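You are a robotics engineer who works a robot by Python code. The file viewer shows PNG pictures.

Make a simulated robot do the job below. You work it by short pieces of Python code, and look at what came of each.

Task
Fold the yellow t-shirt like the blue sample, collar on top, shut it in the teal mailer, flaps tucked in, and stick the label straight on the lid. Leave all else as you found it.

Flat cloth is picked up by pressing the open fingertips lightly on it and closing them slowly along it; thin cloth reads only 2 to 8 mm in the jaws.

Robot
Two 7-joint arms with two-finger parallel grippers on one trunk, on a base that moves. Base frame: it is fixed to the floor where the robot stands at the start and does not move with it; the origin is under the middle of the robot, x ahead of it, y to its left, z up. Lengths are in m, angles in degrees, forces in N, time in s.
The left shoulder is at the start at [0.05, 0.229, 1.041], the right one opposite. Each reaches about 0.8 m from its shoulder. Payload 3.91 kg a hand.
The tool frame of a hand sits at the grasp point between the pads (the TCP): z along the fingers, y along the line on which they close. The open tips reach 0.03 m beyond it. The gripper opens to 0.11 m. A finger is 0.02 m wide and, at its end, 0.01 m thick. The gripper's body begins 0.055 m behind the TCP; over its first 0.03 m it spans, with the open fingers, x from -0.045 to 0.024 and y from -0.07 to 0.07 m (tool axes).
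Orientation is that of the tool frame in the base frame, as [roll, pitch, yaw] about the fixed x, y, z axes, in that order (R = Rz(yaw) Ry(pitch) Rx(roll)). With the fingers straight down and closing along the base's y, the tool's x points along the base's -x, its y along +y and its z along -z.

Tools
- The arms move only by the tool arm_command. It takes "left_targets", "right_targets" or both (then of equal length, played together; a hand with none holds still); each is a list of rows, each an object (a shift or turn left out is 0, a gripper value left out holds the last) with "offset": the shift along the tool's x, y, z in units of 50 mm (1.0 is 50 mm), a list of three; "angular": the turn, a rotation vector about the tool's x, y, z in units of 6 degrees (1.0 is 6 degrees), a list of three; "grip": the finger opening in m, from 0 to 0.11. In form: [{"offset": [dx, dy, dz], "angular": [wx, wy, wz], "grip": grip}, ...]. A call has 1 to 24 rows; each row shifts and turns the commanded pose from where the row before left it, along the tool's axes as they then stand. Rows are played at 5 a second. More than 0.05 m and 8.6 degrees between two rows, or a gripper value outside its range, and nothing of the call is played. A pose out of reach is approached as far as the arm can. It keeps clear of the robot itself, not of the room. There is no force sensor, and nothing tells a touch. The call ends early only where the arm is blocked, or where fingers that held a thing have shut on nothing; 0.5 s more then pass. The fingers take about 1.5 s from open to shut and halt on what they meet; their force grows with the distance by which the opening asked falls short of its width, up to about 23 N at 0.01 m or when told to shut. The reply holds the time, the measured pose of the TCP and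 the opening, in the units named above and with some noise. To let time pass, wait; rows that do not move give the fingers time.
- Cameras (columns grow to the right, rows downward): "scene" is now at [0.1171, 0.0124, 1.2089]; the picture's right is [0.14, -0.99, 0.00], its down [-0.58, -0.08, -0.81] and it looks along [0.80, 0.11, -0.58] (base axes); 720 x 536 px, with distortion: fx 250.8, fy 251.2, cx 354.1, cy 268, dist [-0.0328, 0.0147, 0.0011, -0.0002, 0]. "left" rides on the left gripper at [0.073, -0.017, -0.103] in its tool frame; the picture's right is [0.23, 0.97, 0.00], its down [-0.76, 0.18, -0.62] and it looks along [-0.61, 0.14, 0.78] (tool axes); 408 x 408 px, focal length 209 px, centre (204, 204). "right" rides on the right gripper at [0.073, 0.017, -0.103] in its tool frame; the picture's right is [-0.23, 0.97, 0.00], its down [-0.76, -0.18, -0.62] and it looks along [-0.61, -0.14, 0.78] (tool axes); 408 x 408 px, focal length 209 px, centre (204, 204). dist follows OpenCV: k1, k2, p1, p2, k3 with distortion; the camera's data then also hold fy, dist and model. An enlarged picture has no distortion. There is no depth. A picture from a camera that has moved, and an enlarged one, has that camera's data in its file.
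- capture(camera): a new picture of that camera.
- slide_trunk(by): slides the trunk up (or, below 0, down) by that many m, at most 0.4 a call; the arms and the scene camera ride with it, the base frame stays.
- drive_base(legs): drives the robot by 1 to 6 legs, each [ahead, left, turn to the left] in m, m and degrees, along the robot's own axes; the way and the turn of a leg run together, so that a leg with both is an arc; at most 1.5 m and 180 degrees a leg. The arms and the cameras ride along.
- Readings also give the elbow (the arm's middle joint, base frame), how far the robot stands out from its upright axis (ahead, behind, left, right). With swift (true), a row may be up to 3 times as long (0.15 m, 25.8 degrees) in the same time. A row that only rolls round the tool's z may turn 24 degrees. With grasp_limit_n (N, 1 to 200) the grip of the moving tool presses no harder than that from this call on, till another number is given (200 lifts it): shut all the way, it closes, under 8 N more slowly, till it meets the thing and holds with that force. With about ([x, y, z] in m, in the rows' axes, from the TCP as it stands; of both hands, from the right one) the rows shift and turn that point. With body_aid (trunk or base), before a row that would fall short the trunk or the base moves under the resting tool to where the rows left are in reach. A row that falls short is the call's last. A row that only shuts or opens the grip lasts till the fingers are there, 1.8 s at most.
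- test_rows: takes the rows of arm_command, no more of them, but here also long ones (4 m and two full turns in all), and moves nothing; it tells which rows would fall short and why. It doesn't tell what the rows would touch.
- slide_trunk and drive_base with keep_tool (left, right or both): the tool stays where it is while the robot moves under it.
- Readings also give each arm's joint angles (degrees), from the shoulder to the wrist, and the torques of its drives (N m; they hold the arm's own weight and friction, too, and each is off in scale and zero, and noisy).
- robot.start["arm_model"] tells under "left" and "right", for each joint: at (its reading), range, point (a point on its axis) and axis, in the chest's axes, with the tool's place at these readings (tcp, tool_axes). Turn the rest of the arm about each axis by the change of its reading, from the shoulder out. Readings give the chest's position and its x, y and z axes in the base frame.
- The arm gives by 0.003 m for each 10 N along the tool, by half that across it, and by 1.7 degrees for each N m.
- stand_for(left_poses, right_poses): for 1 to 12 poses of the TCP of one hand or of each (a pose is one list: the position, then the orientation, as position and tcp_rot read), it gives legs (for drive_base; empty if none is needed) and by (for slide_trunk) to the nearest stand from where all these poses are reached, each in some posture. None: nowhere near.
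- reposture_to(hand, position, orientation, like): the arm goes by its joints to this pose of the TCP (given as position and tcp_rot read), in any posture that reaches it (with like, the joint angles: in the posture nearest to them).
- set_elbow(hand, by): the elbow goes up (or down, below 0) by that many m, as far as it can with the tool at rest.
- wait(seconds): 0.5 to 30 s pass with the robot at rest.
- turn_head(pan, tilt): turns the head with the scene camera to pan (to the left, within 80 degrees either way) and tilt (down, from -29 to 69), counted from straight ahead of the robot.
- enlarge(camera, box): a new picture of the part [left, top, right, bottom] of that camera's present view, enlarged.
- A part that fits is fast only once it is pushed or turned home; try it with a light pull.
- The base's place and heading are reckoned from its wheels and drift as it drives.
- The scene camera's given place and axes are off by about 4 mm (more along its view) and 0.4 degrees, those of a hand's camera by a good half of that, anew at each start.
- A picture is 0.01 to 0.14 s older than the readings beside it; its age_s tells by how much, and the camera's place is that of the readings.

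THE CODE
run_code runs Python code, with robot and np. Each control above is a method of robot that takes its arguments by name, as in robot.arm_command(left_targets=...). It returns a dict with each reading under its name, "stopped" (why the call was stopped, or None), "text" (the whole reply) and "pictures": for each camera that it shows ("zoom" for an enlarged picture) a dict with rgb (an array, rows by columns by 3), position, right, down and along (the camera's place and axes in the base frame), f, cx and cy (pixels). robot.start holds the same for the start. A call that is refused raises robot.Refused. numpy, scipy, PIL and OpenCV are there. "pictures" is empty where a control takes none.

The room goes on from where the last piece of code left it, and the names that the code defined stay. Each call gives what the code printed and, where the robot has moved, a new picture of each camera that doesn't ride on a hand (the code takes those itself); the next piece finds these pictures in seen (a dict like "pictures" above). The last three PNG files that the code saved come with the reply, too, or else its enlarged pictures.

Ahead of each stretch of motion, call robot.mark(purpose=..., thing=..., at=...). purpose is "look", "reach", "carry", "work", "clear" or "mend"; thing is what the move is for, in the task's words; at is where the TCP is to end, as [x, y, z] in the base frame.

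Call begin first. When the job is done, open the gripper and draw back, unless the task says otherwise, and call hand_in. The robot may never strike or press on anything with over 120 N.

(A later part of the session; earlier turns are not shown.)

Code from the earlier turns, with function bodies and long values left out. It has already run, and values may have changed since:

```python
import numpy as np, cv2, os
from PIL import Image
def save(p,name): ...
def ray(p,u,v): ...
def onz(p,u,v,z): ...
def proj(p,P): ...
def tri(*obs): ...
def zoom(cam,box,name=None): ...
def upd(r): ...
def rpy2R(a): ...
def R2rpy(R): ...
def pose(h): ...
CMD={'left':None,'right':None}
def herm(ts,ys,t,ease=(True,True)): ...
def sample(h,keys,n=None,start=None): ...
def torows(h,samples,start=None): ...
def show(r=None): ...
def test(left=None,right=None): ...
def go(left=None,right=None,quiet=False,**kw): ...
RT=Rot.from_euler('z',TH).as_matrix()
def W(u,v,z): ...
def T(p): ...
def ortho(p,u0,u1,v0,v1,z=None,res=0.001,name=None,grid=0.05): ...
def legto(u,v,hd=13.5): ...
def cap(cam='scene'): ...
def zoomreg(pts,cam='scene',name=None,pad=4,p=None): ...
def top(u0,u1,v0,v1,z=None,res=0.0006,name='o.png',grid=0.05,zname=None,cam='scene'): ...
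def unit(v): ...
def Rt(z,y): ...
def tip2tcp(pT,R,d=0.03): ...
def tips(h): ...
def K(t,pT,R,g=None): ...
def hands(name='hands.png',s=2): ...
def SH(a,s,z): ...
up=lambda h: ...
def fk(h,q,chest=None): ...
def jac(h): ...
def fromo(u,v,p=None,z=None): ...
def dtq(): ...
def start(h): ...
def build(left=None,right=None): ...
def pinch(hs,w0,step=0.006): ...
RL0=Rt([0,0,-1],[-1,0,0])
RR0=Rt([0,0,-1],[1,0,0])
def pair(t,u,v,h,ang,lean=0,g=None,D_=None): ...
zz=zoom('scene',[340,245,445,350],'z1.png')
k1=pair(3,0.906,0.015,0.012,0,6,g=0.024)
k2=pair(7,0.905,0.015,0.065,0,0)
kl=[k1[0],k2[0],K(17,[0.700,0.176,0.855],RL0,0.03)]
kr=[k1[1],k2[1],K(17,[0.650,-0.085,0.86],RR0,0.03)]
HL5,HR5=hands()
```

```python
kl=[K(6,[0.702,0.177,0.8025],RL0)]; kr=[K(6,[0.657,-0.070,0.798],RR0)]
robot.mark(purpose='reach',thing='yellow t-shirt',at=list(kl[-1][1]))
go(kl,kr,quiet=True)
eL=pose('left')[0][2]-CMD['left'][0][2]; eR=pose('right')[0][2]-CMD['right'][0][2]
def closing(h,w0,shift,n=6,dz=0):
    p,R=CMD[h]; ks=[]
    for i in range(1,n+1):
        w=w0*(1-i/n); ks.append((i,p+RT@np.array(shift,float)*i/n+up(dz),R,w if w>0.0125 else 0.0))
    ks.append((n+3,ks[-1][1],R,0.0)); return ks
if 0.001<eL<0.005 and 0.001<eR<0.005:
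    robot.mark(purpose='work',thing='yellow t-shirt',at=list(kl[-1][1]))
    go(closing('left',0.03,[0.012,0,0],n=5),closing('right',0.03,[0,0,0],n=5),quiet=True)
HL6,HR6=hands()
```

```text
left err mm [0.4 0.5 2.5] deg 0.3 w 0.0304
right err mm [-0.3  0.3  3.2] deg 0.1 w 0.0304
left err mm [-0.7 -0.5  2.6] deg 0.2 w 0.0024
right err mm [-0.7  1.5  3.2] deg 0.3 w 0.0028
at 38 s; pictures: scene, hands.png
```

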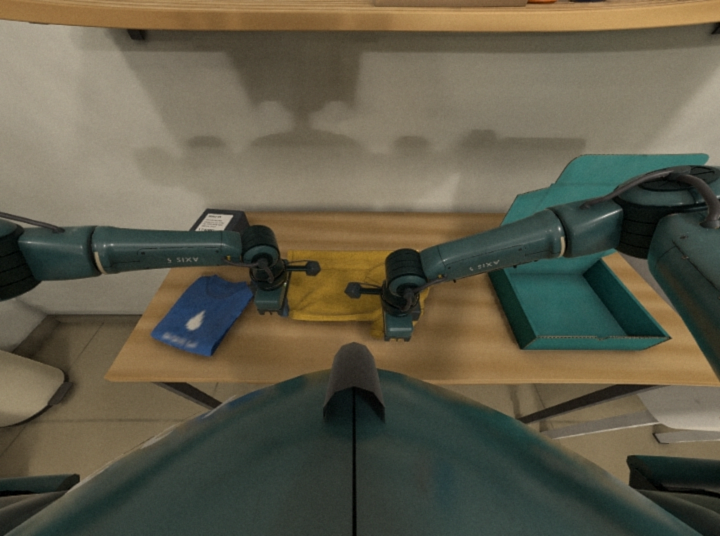

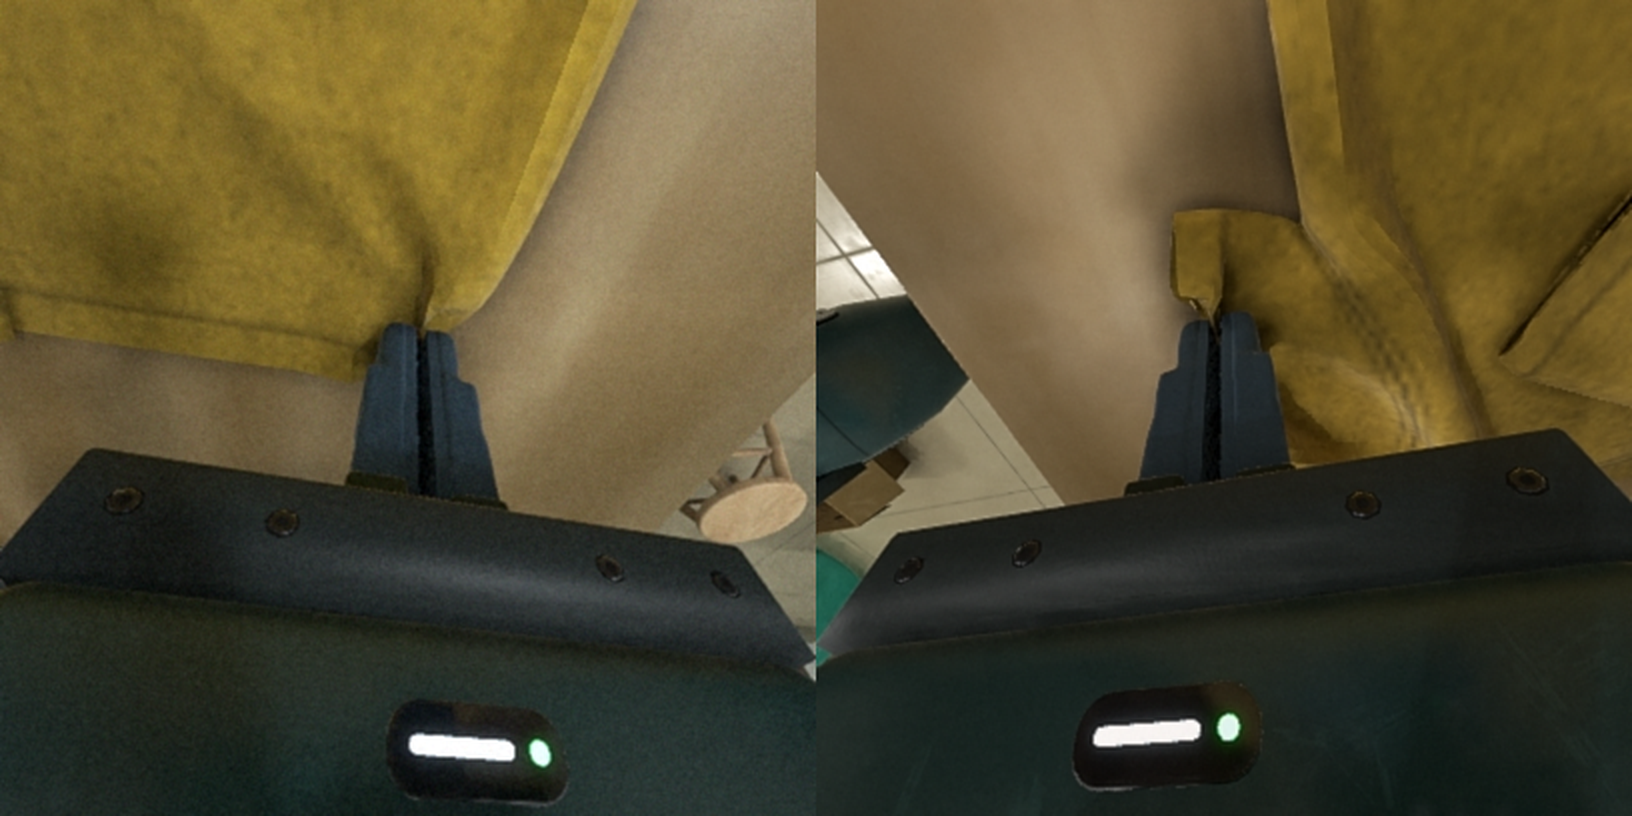

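```python
kl=[K(3,[0.712,0.177,0.815],RL0),K(7,[0.712,0.177,0.826],RL0)]
kr=[K(3,[0.643,-0.070,0.815],RR0),K(7,[0.634,-0.072,0.835],RR0)]
robot.mark(purpose='work',thing='yellow t-shirt',at=list(kr[-1][1]))
go(kl,kr,quiet=True)
HL6,HR6=hands()
zs6=top(0.55,0.97,-0.25,0.27,res=0.0006,name='o1.png')
```

```text
left err mm [-0.2  0.6 -0.1] deg 0.1 w 0.0022
right err mm [0.6 0.6 0.6] deg 0.3 w 0.0024
at 40 s; pictures: scene, hands.png, o1.png
```

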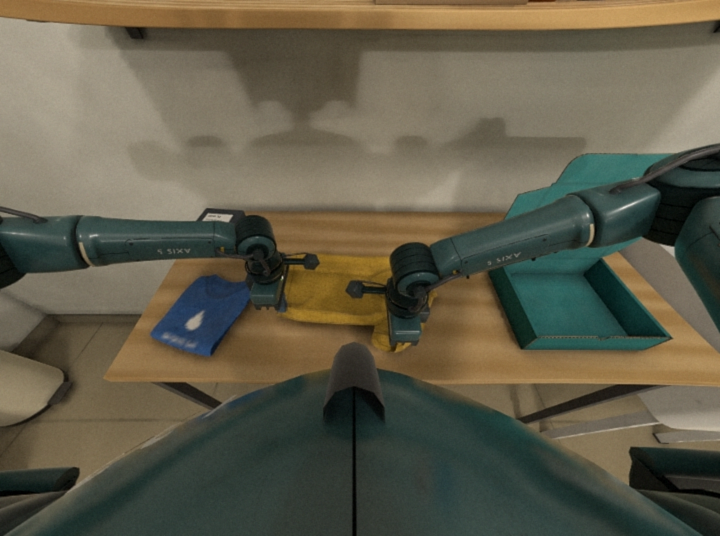

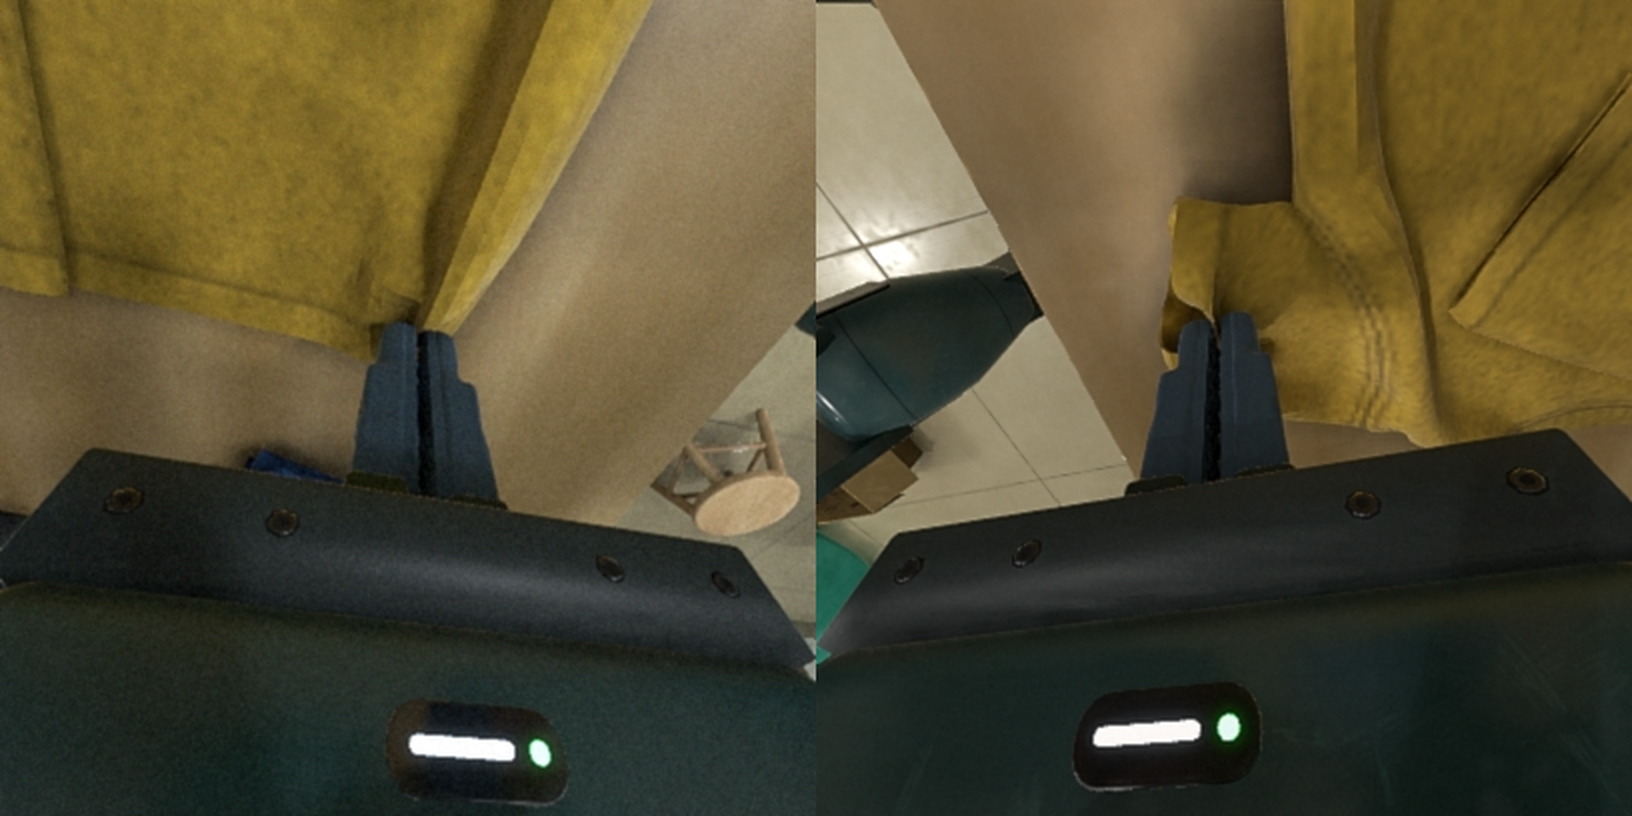

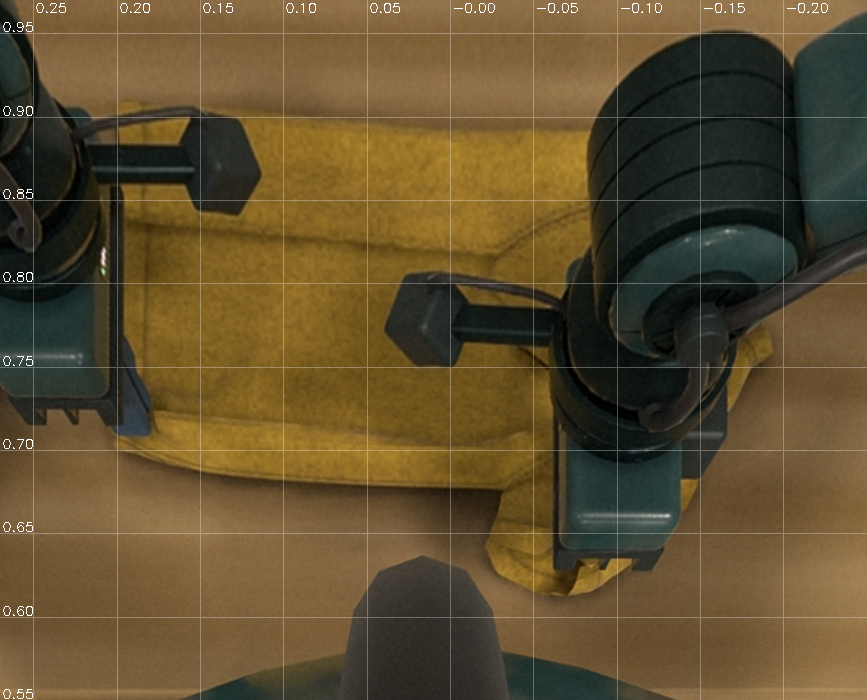

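```python
kl=[K(5,[0.720,0.177,0.836],RL0),K(9,[0.735,0.177,0.840],RL0),K(13,[0.750,0.177,0.834],RL0),K(17,[0.760,0.177,0.820],RL0)]
kr=[K(5,[0.668,-0.070,0.880],RR0),K(9,[0.722,-0.069,0.893],RR0),K(13,[0.775,-0.069,0.868],RR0),K(17,[0.806,-0.069,0.826],RR0)]
robot.mark(purpose='work',thing='yellow t-shirt',at=list(kr[-1][1]))
go(kl,kr,quiet=True)
HL6,HR6=hands()
zs6=top(0.60,0.97,-0.25,0.27,res=0.0006,name='o1.png',zname='z1.png')
```

```text
left err mm [-0.3  0.4 -0.3] deg 0.1 w 0.0022
right err mm [-0.   0.2  0.4] deg 0.4 w 0.0025
at 44 s; pictures: scene, hands.png, z1.png, o1.png
```

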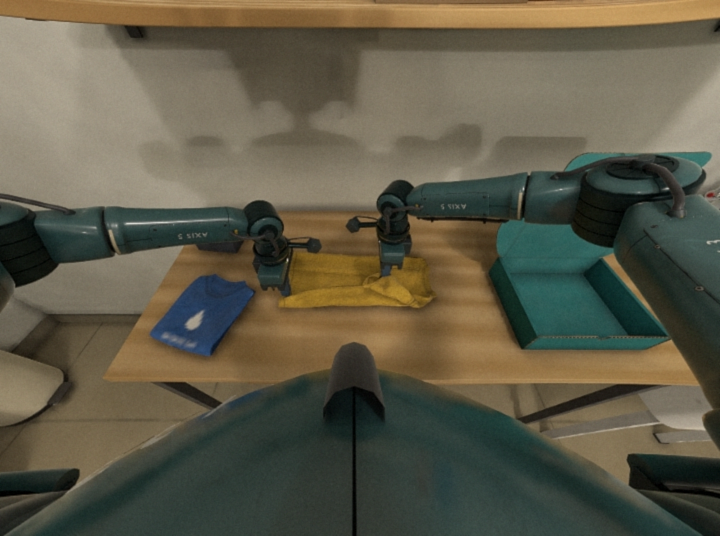

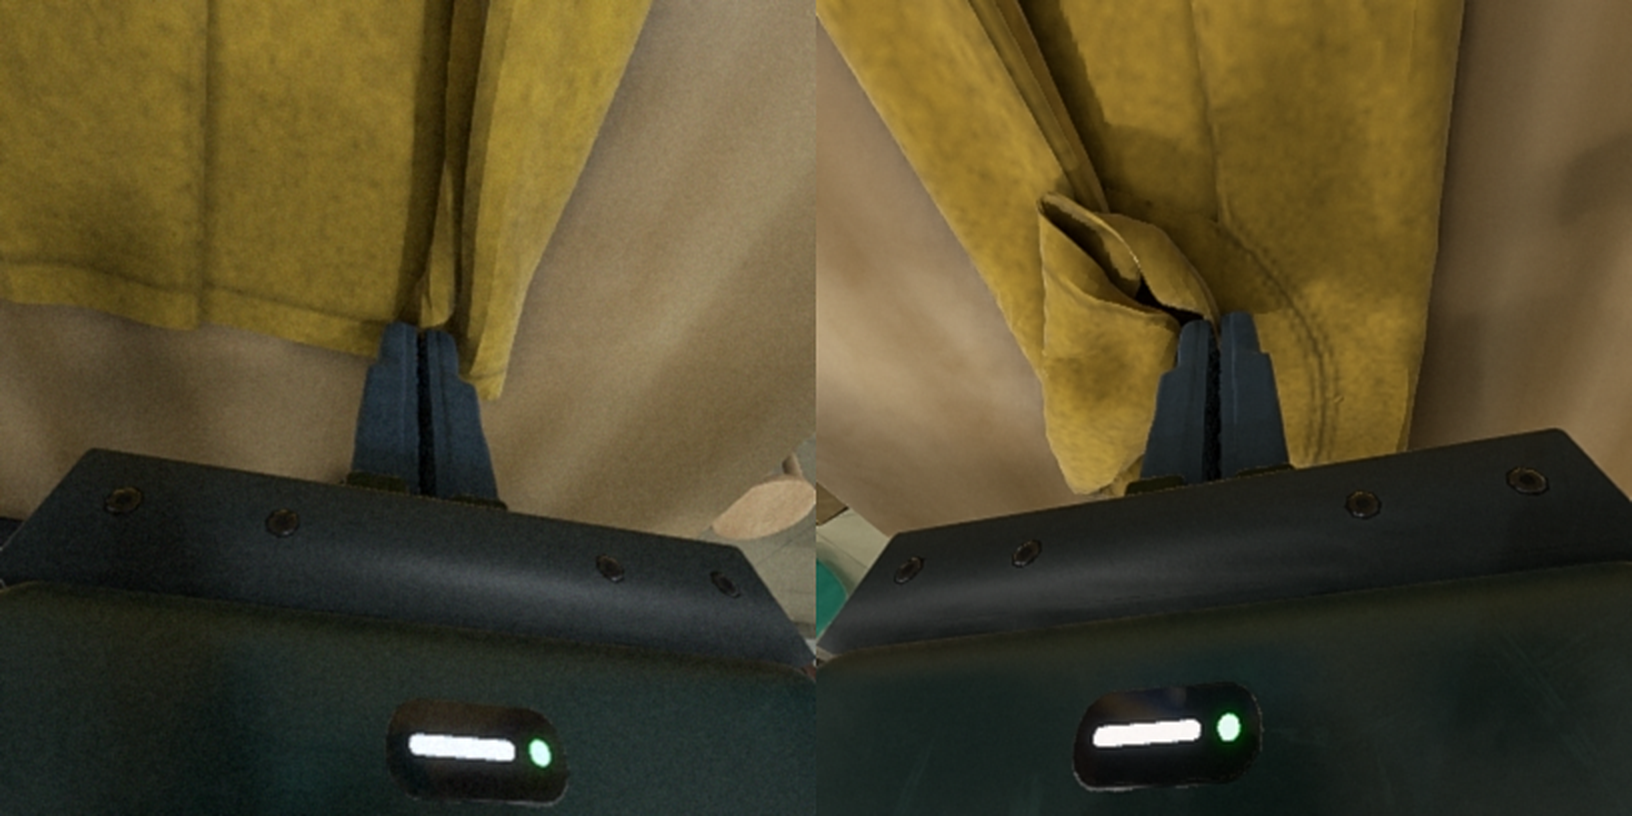

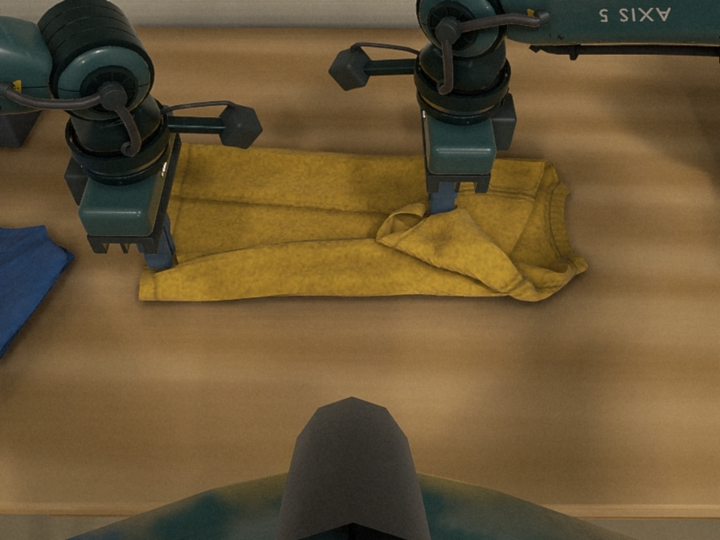

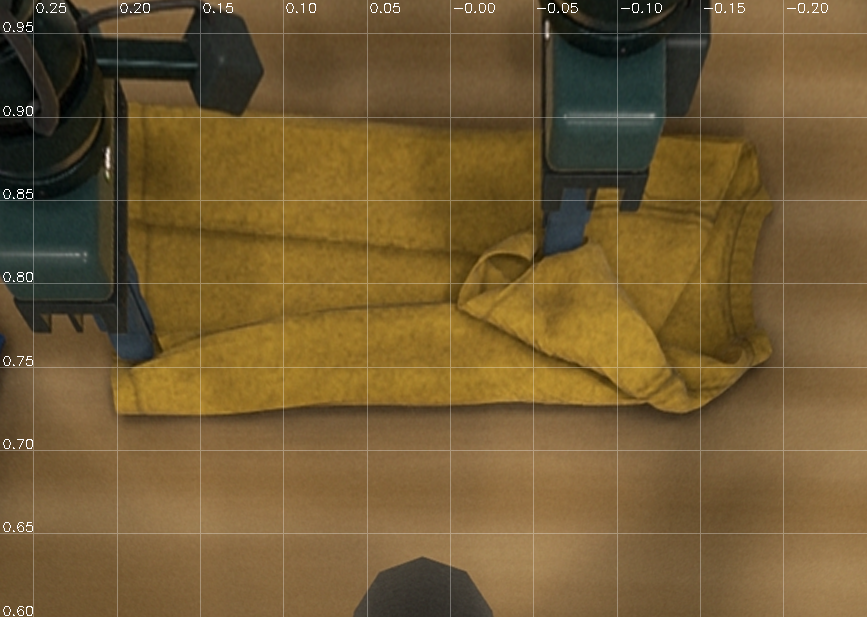

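```python
zz=zoom('scene',[355,250,440,315],'z1.png')
zoom('right',[90,70,310,290],'z2.png'); Image.open('z2.png').resize((816,816),Image.LANCZOS).save('z2.png')
zoom('scene',[265,250,350,315],'z3.png')
```

```text
at 44 s; pictures: z1.png, z2.png, z3.png
```

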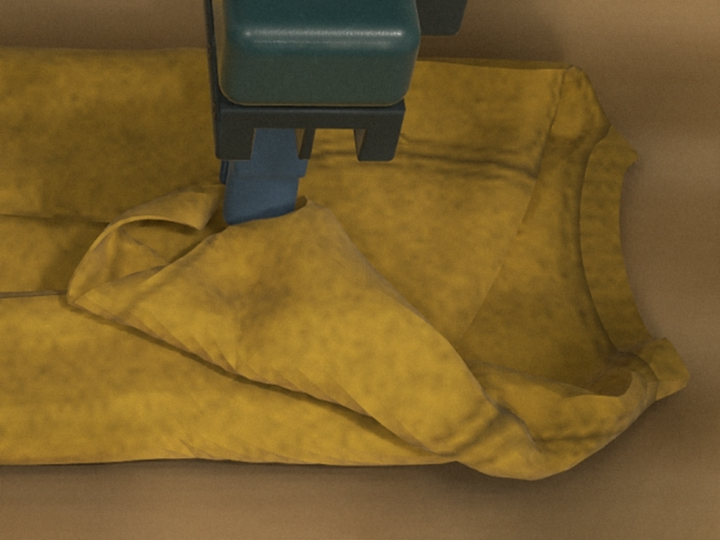

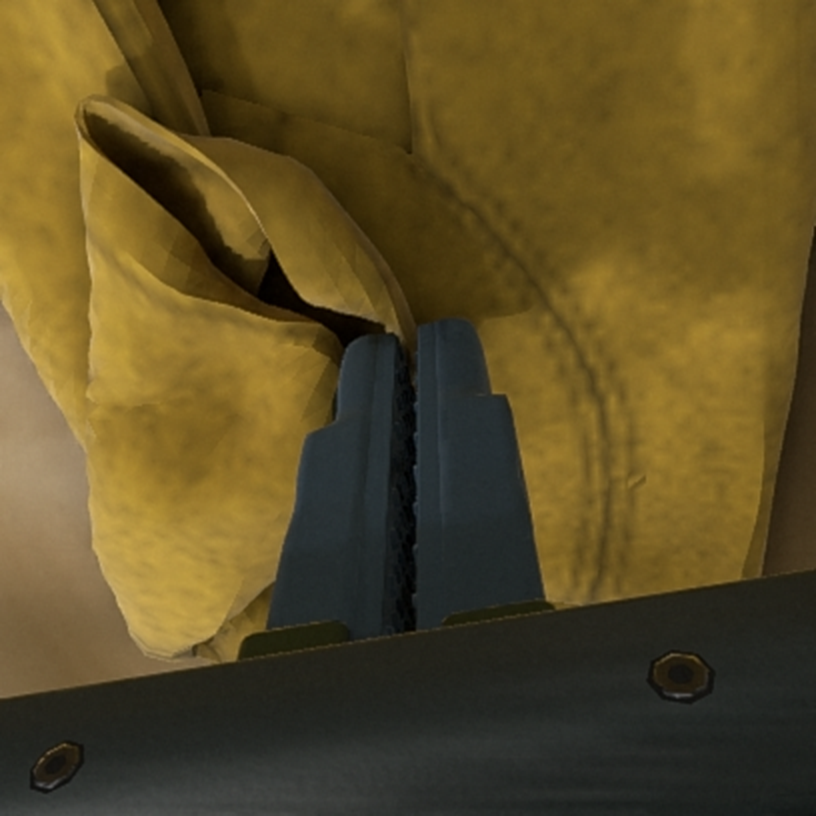

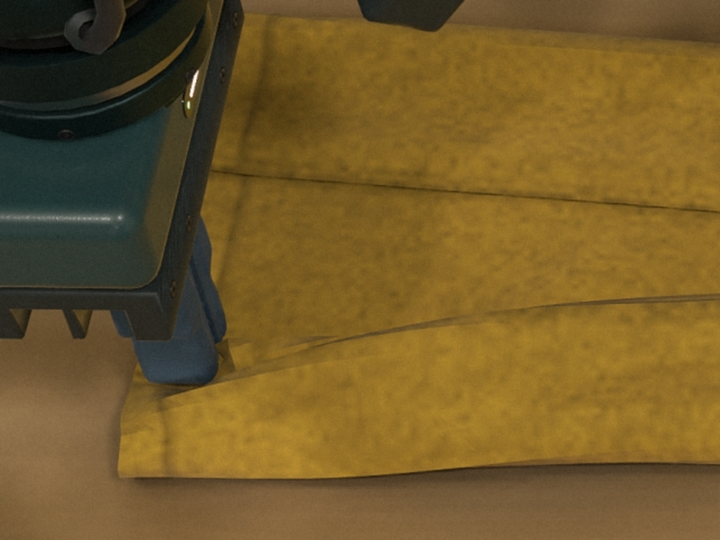

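```python
kl=[K(6,[0.785,0.177,0.821],RL0)]
kr=[K(6,[0.835,-0.072,0.828],RR0)]
robot.mark(purpose='work',thing='yellow t-shirt',at=list(kr[-1][1]))
go(kl,kr,quiet=True)
HL6,HR6=hands()
zs6=top(0.60,0.97,-0.25,0.27,res=0.0006,name='o1.png')
zz=zoom('scene',[355,250,440,315],'z1.png')
```

```text
left err mm [ 0.3  0.6 -0.1] deg 0.1 w 0.0022
right err mm [0.5 0.8 0.4] deg 0.4 w 0.0025
at 46 s; pictures: scene, hands.png, o1.png, z1.png
```

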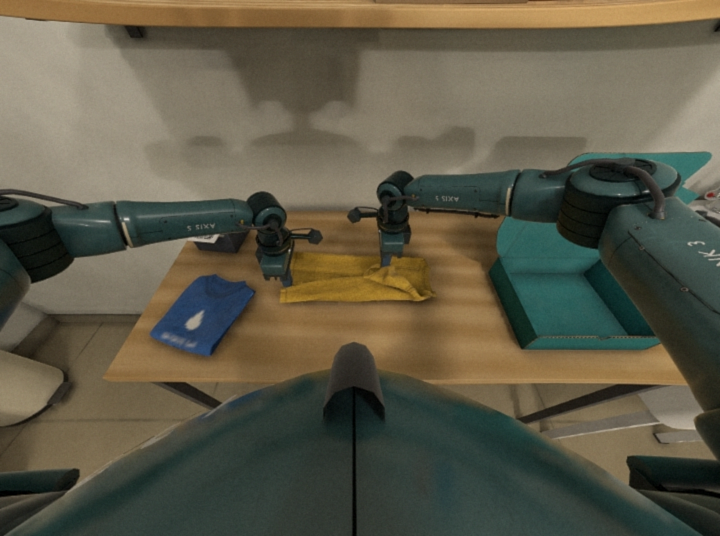

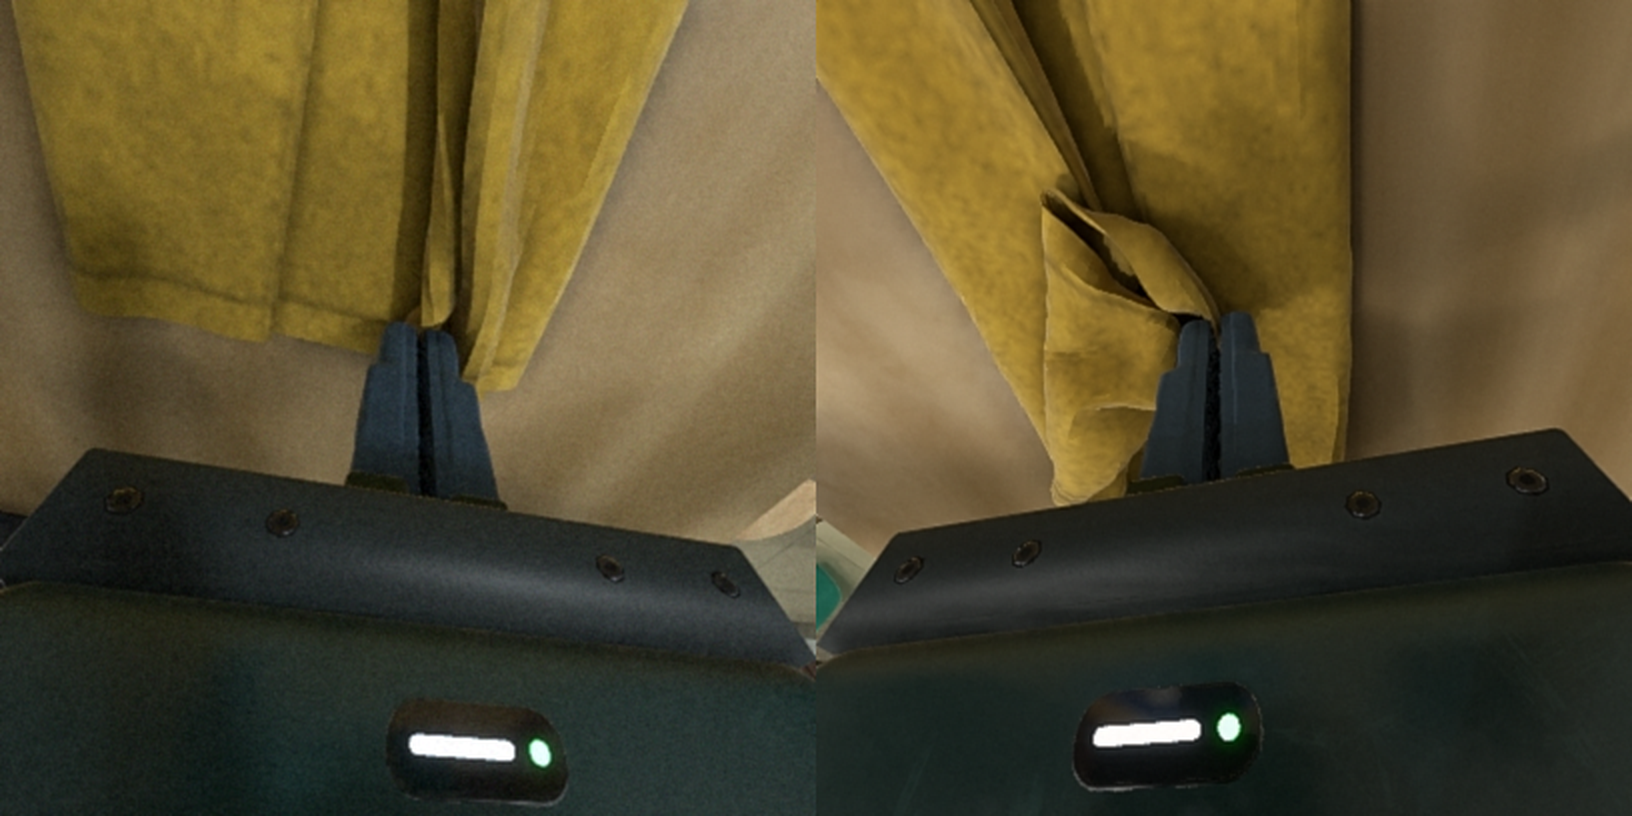

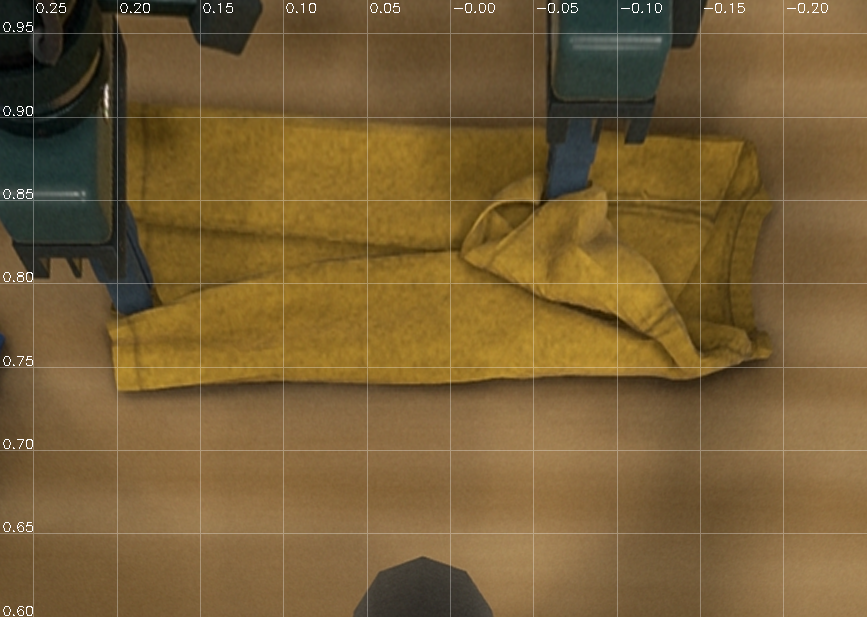

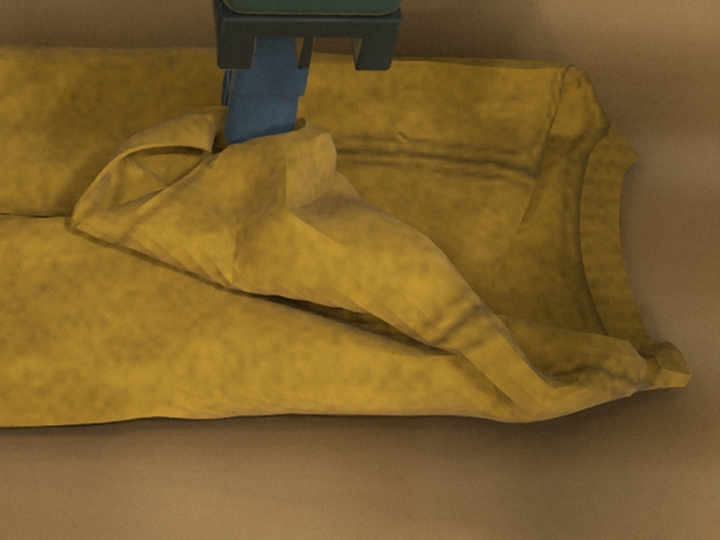

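```python
kl=[K(9,[0.765,0.177,0.835],RL0)]
kr=[K(4,[0.795,-0.072,0.875],RR0),K(9,[0.728,-0.072,0.918],RR0)]
robot.mark(purpose='mend',thing='yellow t-shirt',at=list(kr[-1][1]))
go(kl,kr,quiet=True)
HL6,HR6=hands()
zs6=top(0.60,0.97,-0.25,0.27,res=0.0006,name='o1.png')
zz=zoom('scene',[345,235,455,320],'z1.png')
```

```text
left err mm [-0.  -0.2  0.2] deg 0.2 w 0.0022
right err mm [0.  0.4 0.4] deg 0.3 w 0.0024
at 49 s; pictures: scene, hands.png, o1.png, z1.png
```

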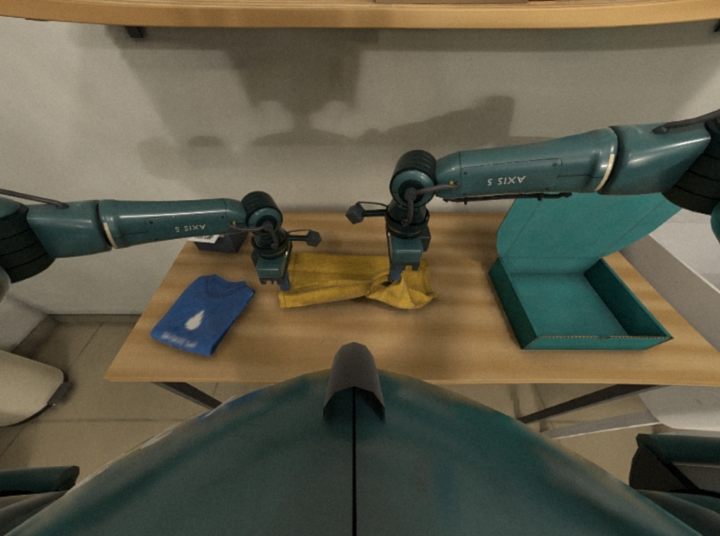

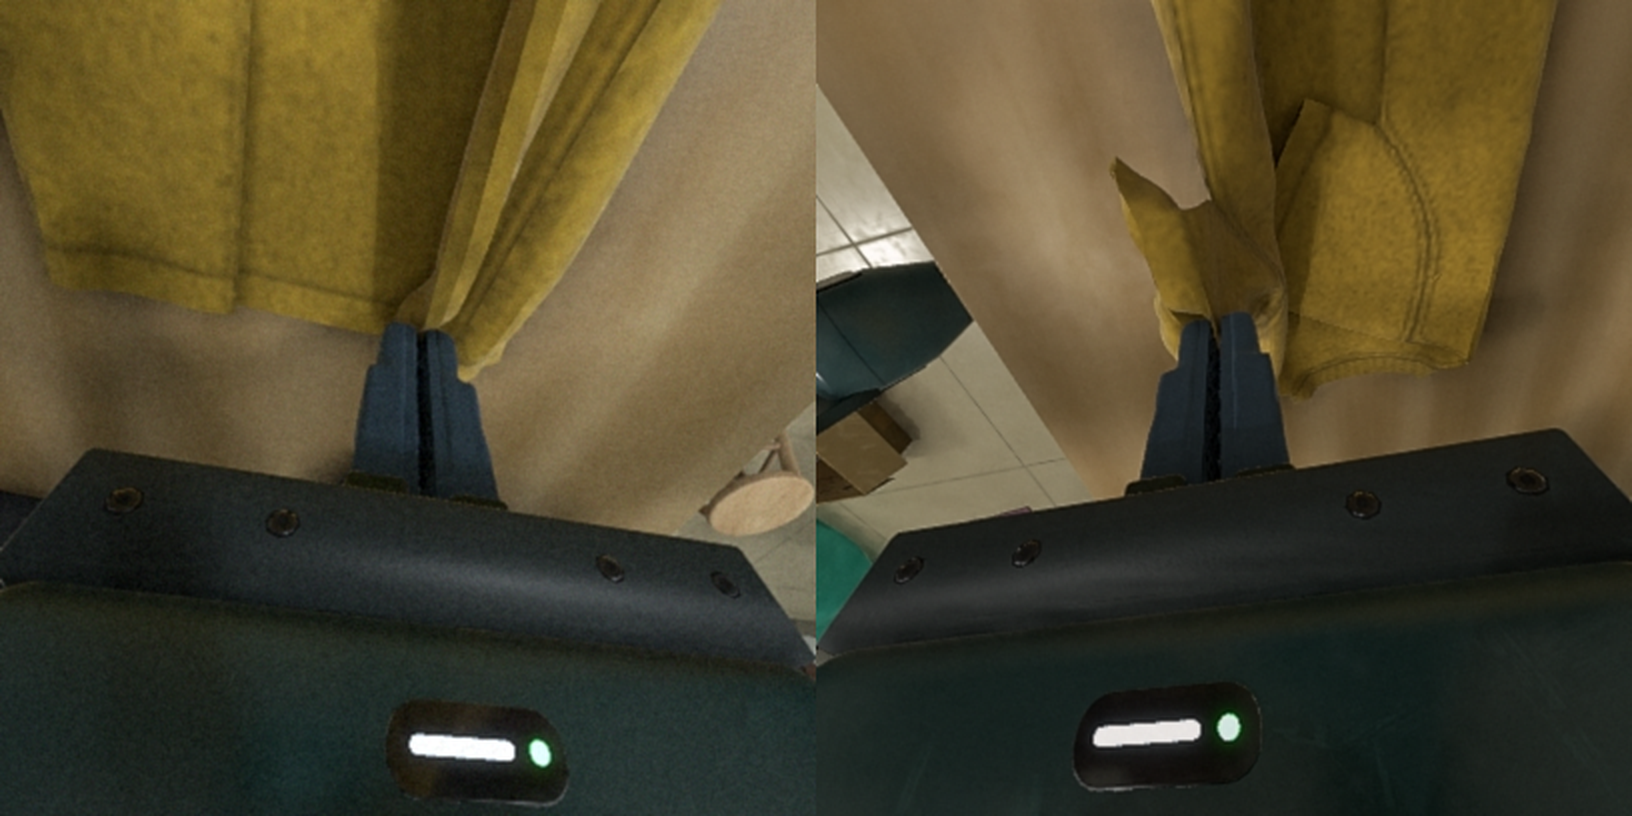

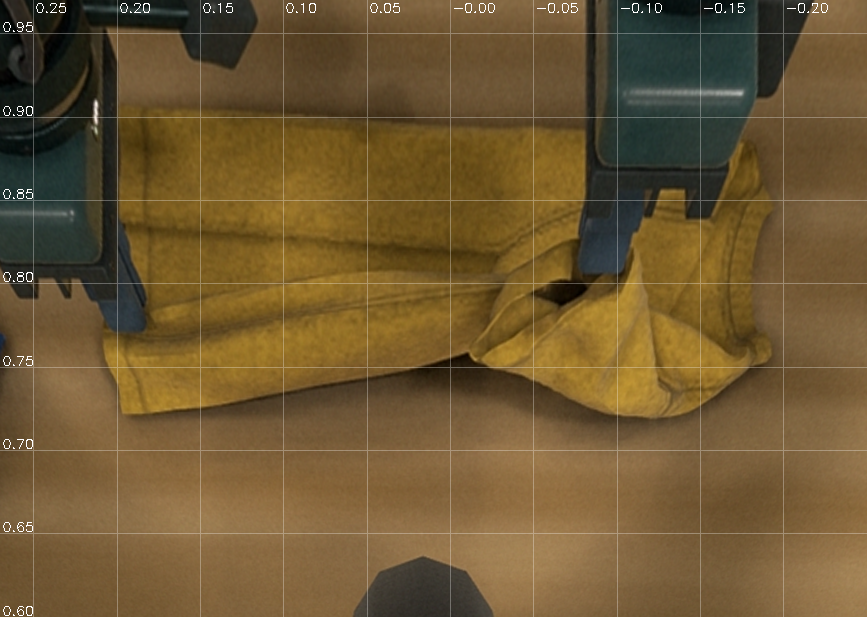

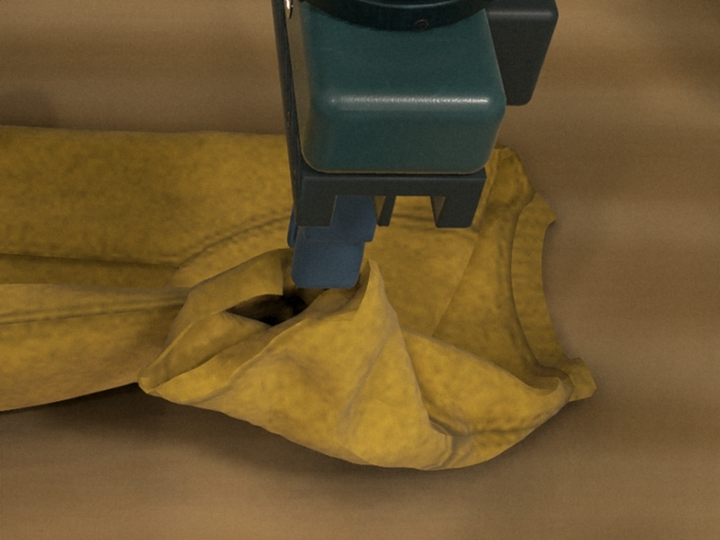

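```python
def lean(h,deg,yaw=0):
    a=np.radians(yaw); eu=np.array([np.cos(a),np.sin(a),0]); ln=np.radians(deg)
    z=-np.cos(ln)*np.array([0,0,1.])-np.sin(ln)*eu
    return Rt(z,-eu if h=='left' else eu)
kl=[K(11,[0.783,0.177,0.820],lean('left',15))]
kr=[K(5,[0.778,-0.073,0.885],lean('right',12)),K(11,[0.814,-0.074,0.825],lean('right',22))]
robot.mark(purpose='work',thing='yellow t-shirt',at=list(kr[-1][1]))
go(kl,kr,quiet=True)
HL6,HR6=hands()
zs6=top(0.60,0.97,-0.25,0.27,res=0.0006,name='o1.png')
zz=zoom('scene',[345,235,455,320],'z1.png')
```

```text
left err mm [0.5 0.9 0. ] deg 0.4 w 0.0022
right err mm [0.3 0.6 0.5] deg 0.4 w 0.0024
at 52 s; pictures: scene, hands.png, o1.png, z1.png
```

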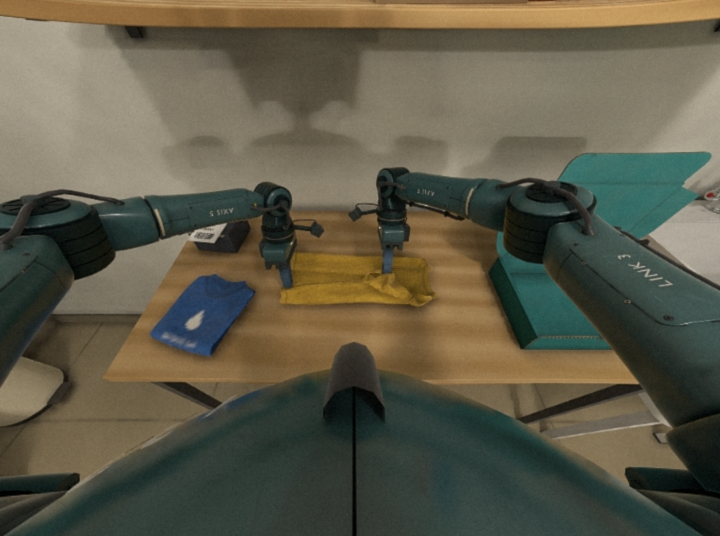

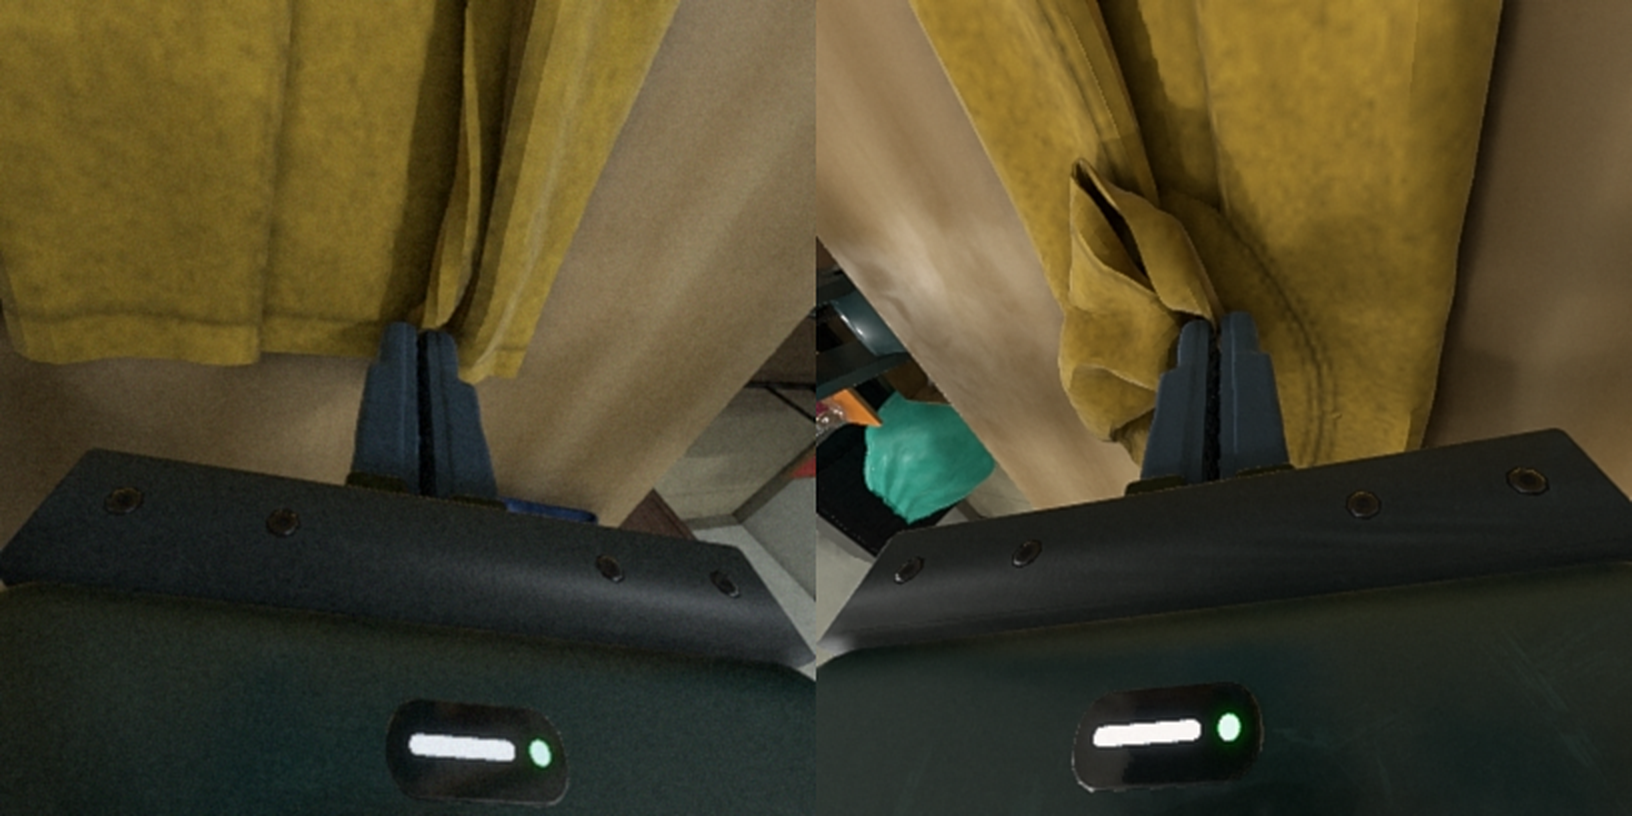

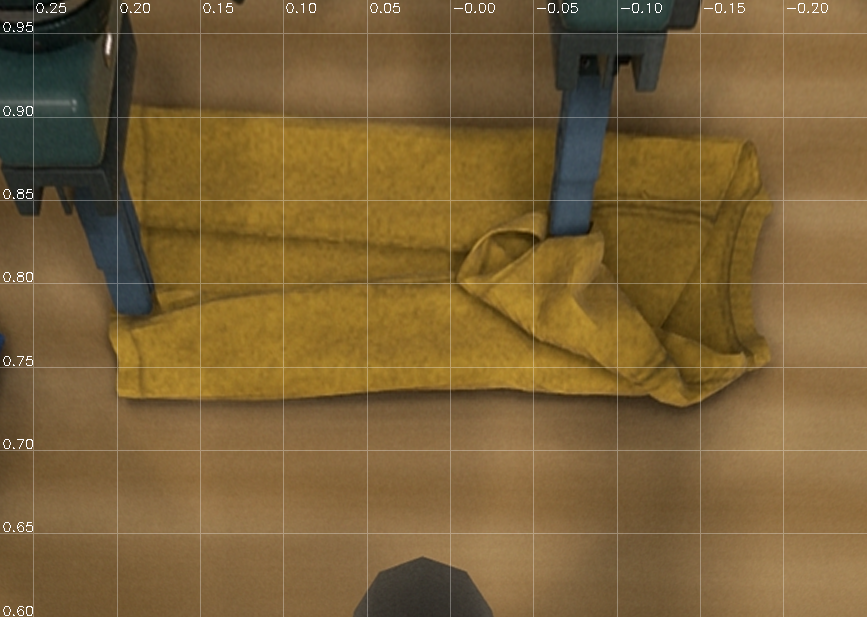

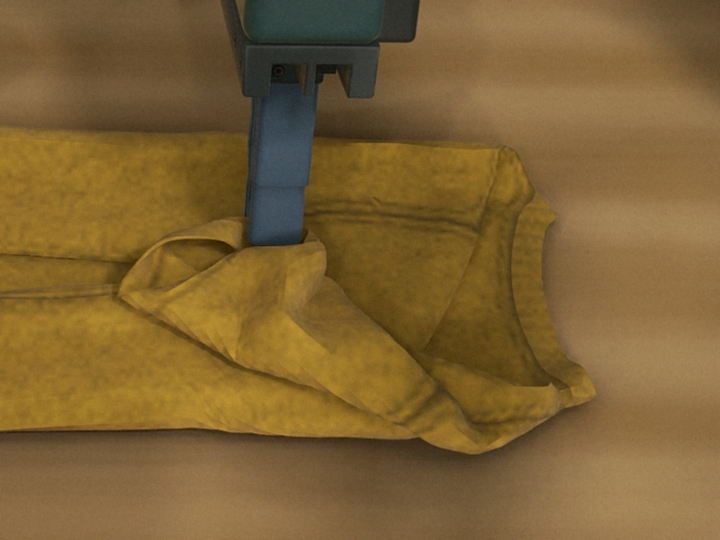

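```python
kl=[K(3,[0.792,0.177,0.820],lean('left',15),0.022),K(7,[0.822,0.177,0.832],lean('left',15)),K(11,[0.825,0.19,0.875],lean('left',5)),K(16,[0.80,0.25,0.92],RL0)]
kr=[K(3,[0.823,-0.074,0.826],lean('right',22),0.022),K(7,[0.855,-0.074,0.835],lean('right',18)),K(11,[0.855,-0.10,0.88],lean('right',5)),K(16,[0.80,-0.21,0.92],RR0)]
robot.mark(purpose='clear',thing='yellow t-shirt',at=list(kr[-1][1]))
go(kl,kr,quiet=True)
HL7,HR7=hands()
zs7=top(0.60,0.97,-0.25,0.27,res=0.0006,name='o1.png')
zz=zoom('scene',[270,230,445,330],'z1.png')
```

```text
left err mm [-0.   0.8  0.7] deg 0.3 w 0.0223
right err mm [ 0.1 -0.1  0.2] deg 0.4 w 0.0224
at 55 s; pictures: scene, hands.png, o1.png, z1.png
```

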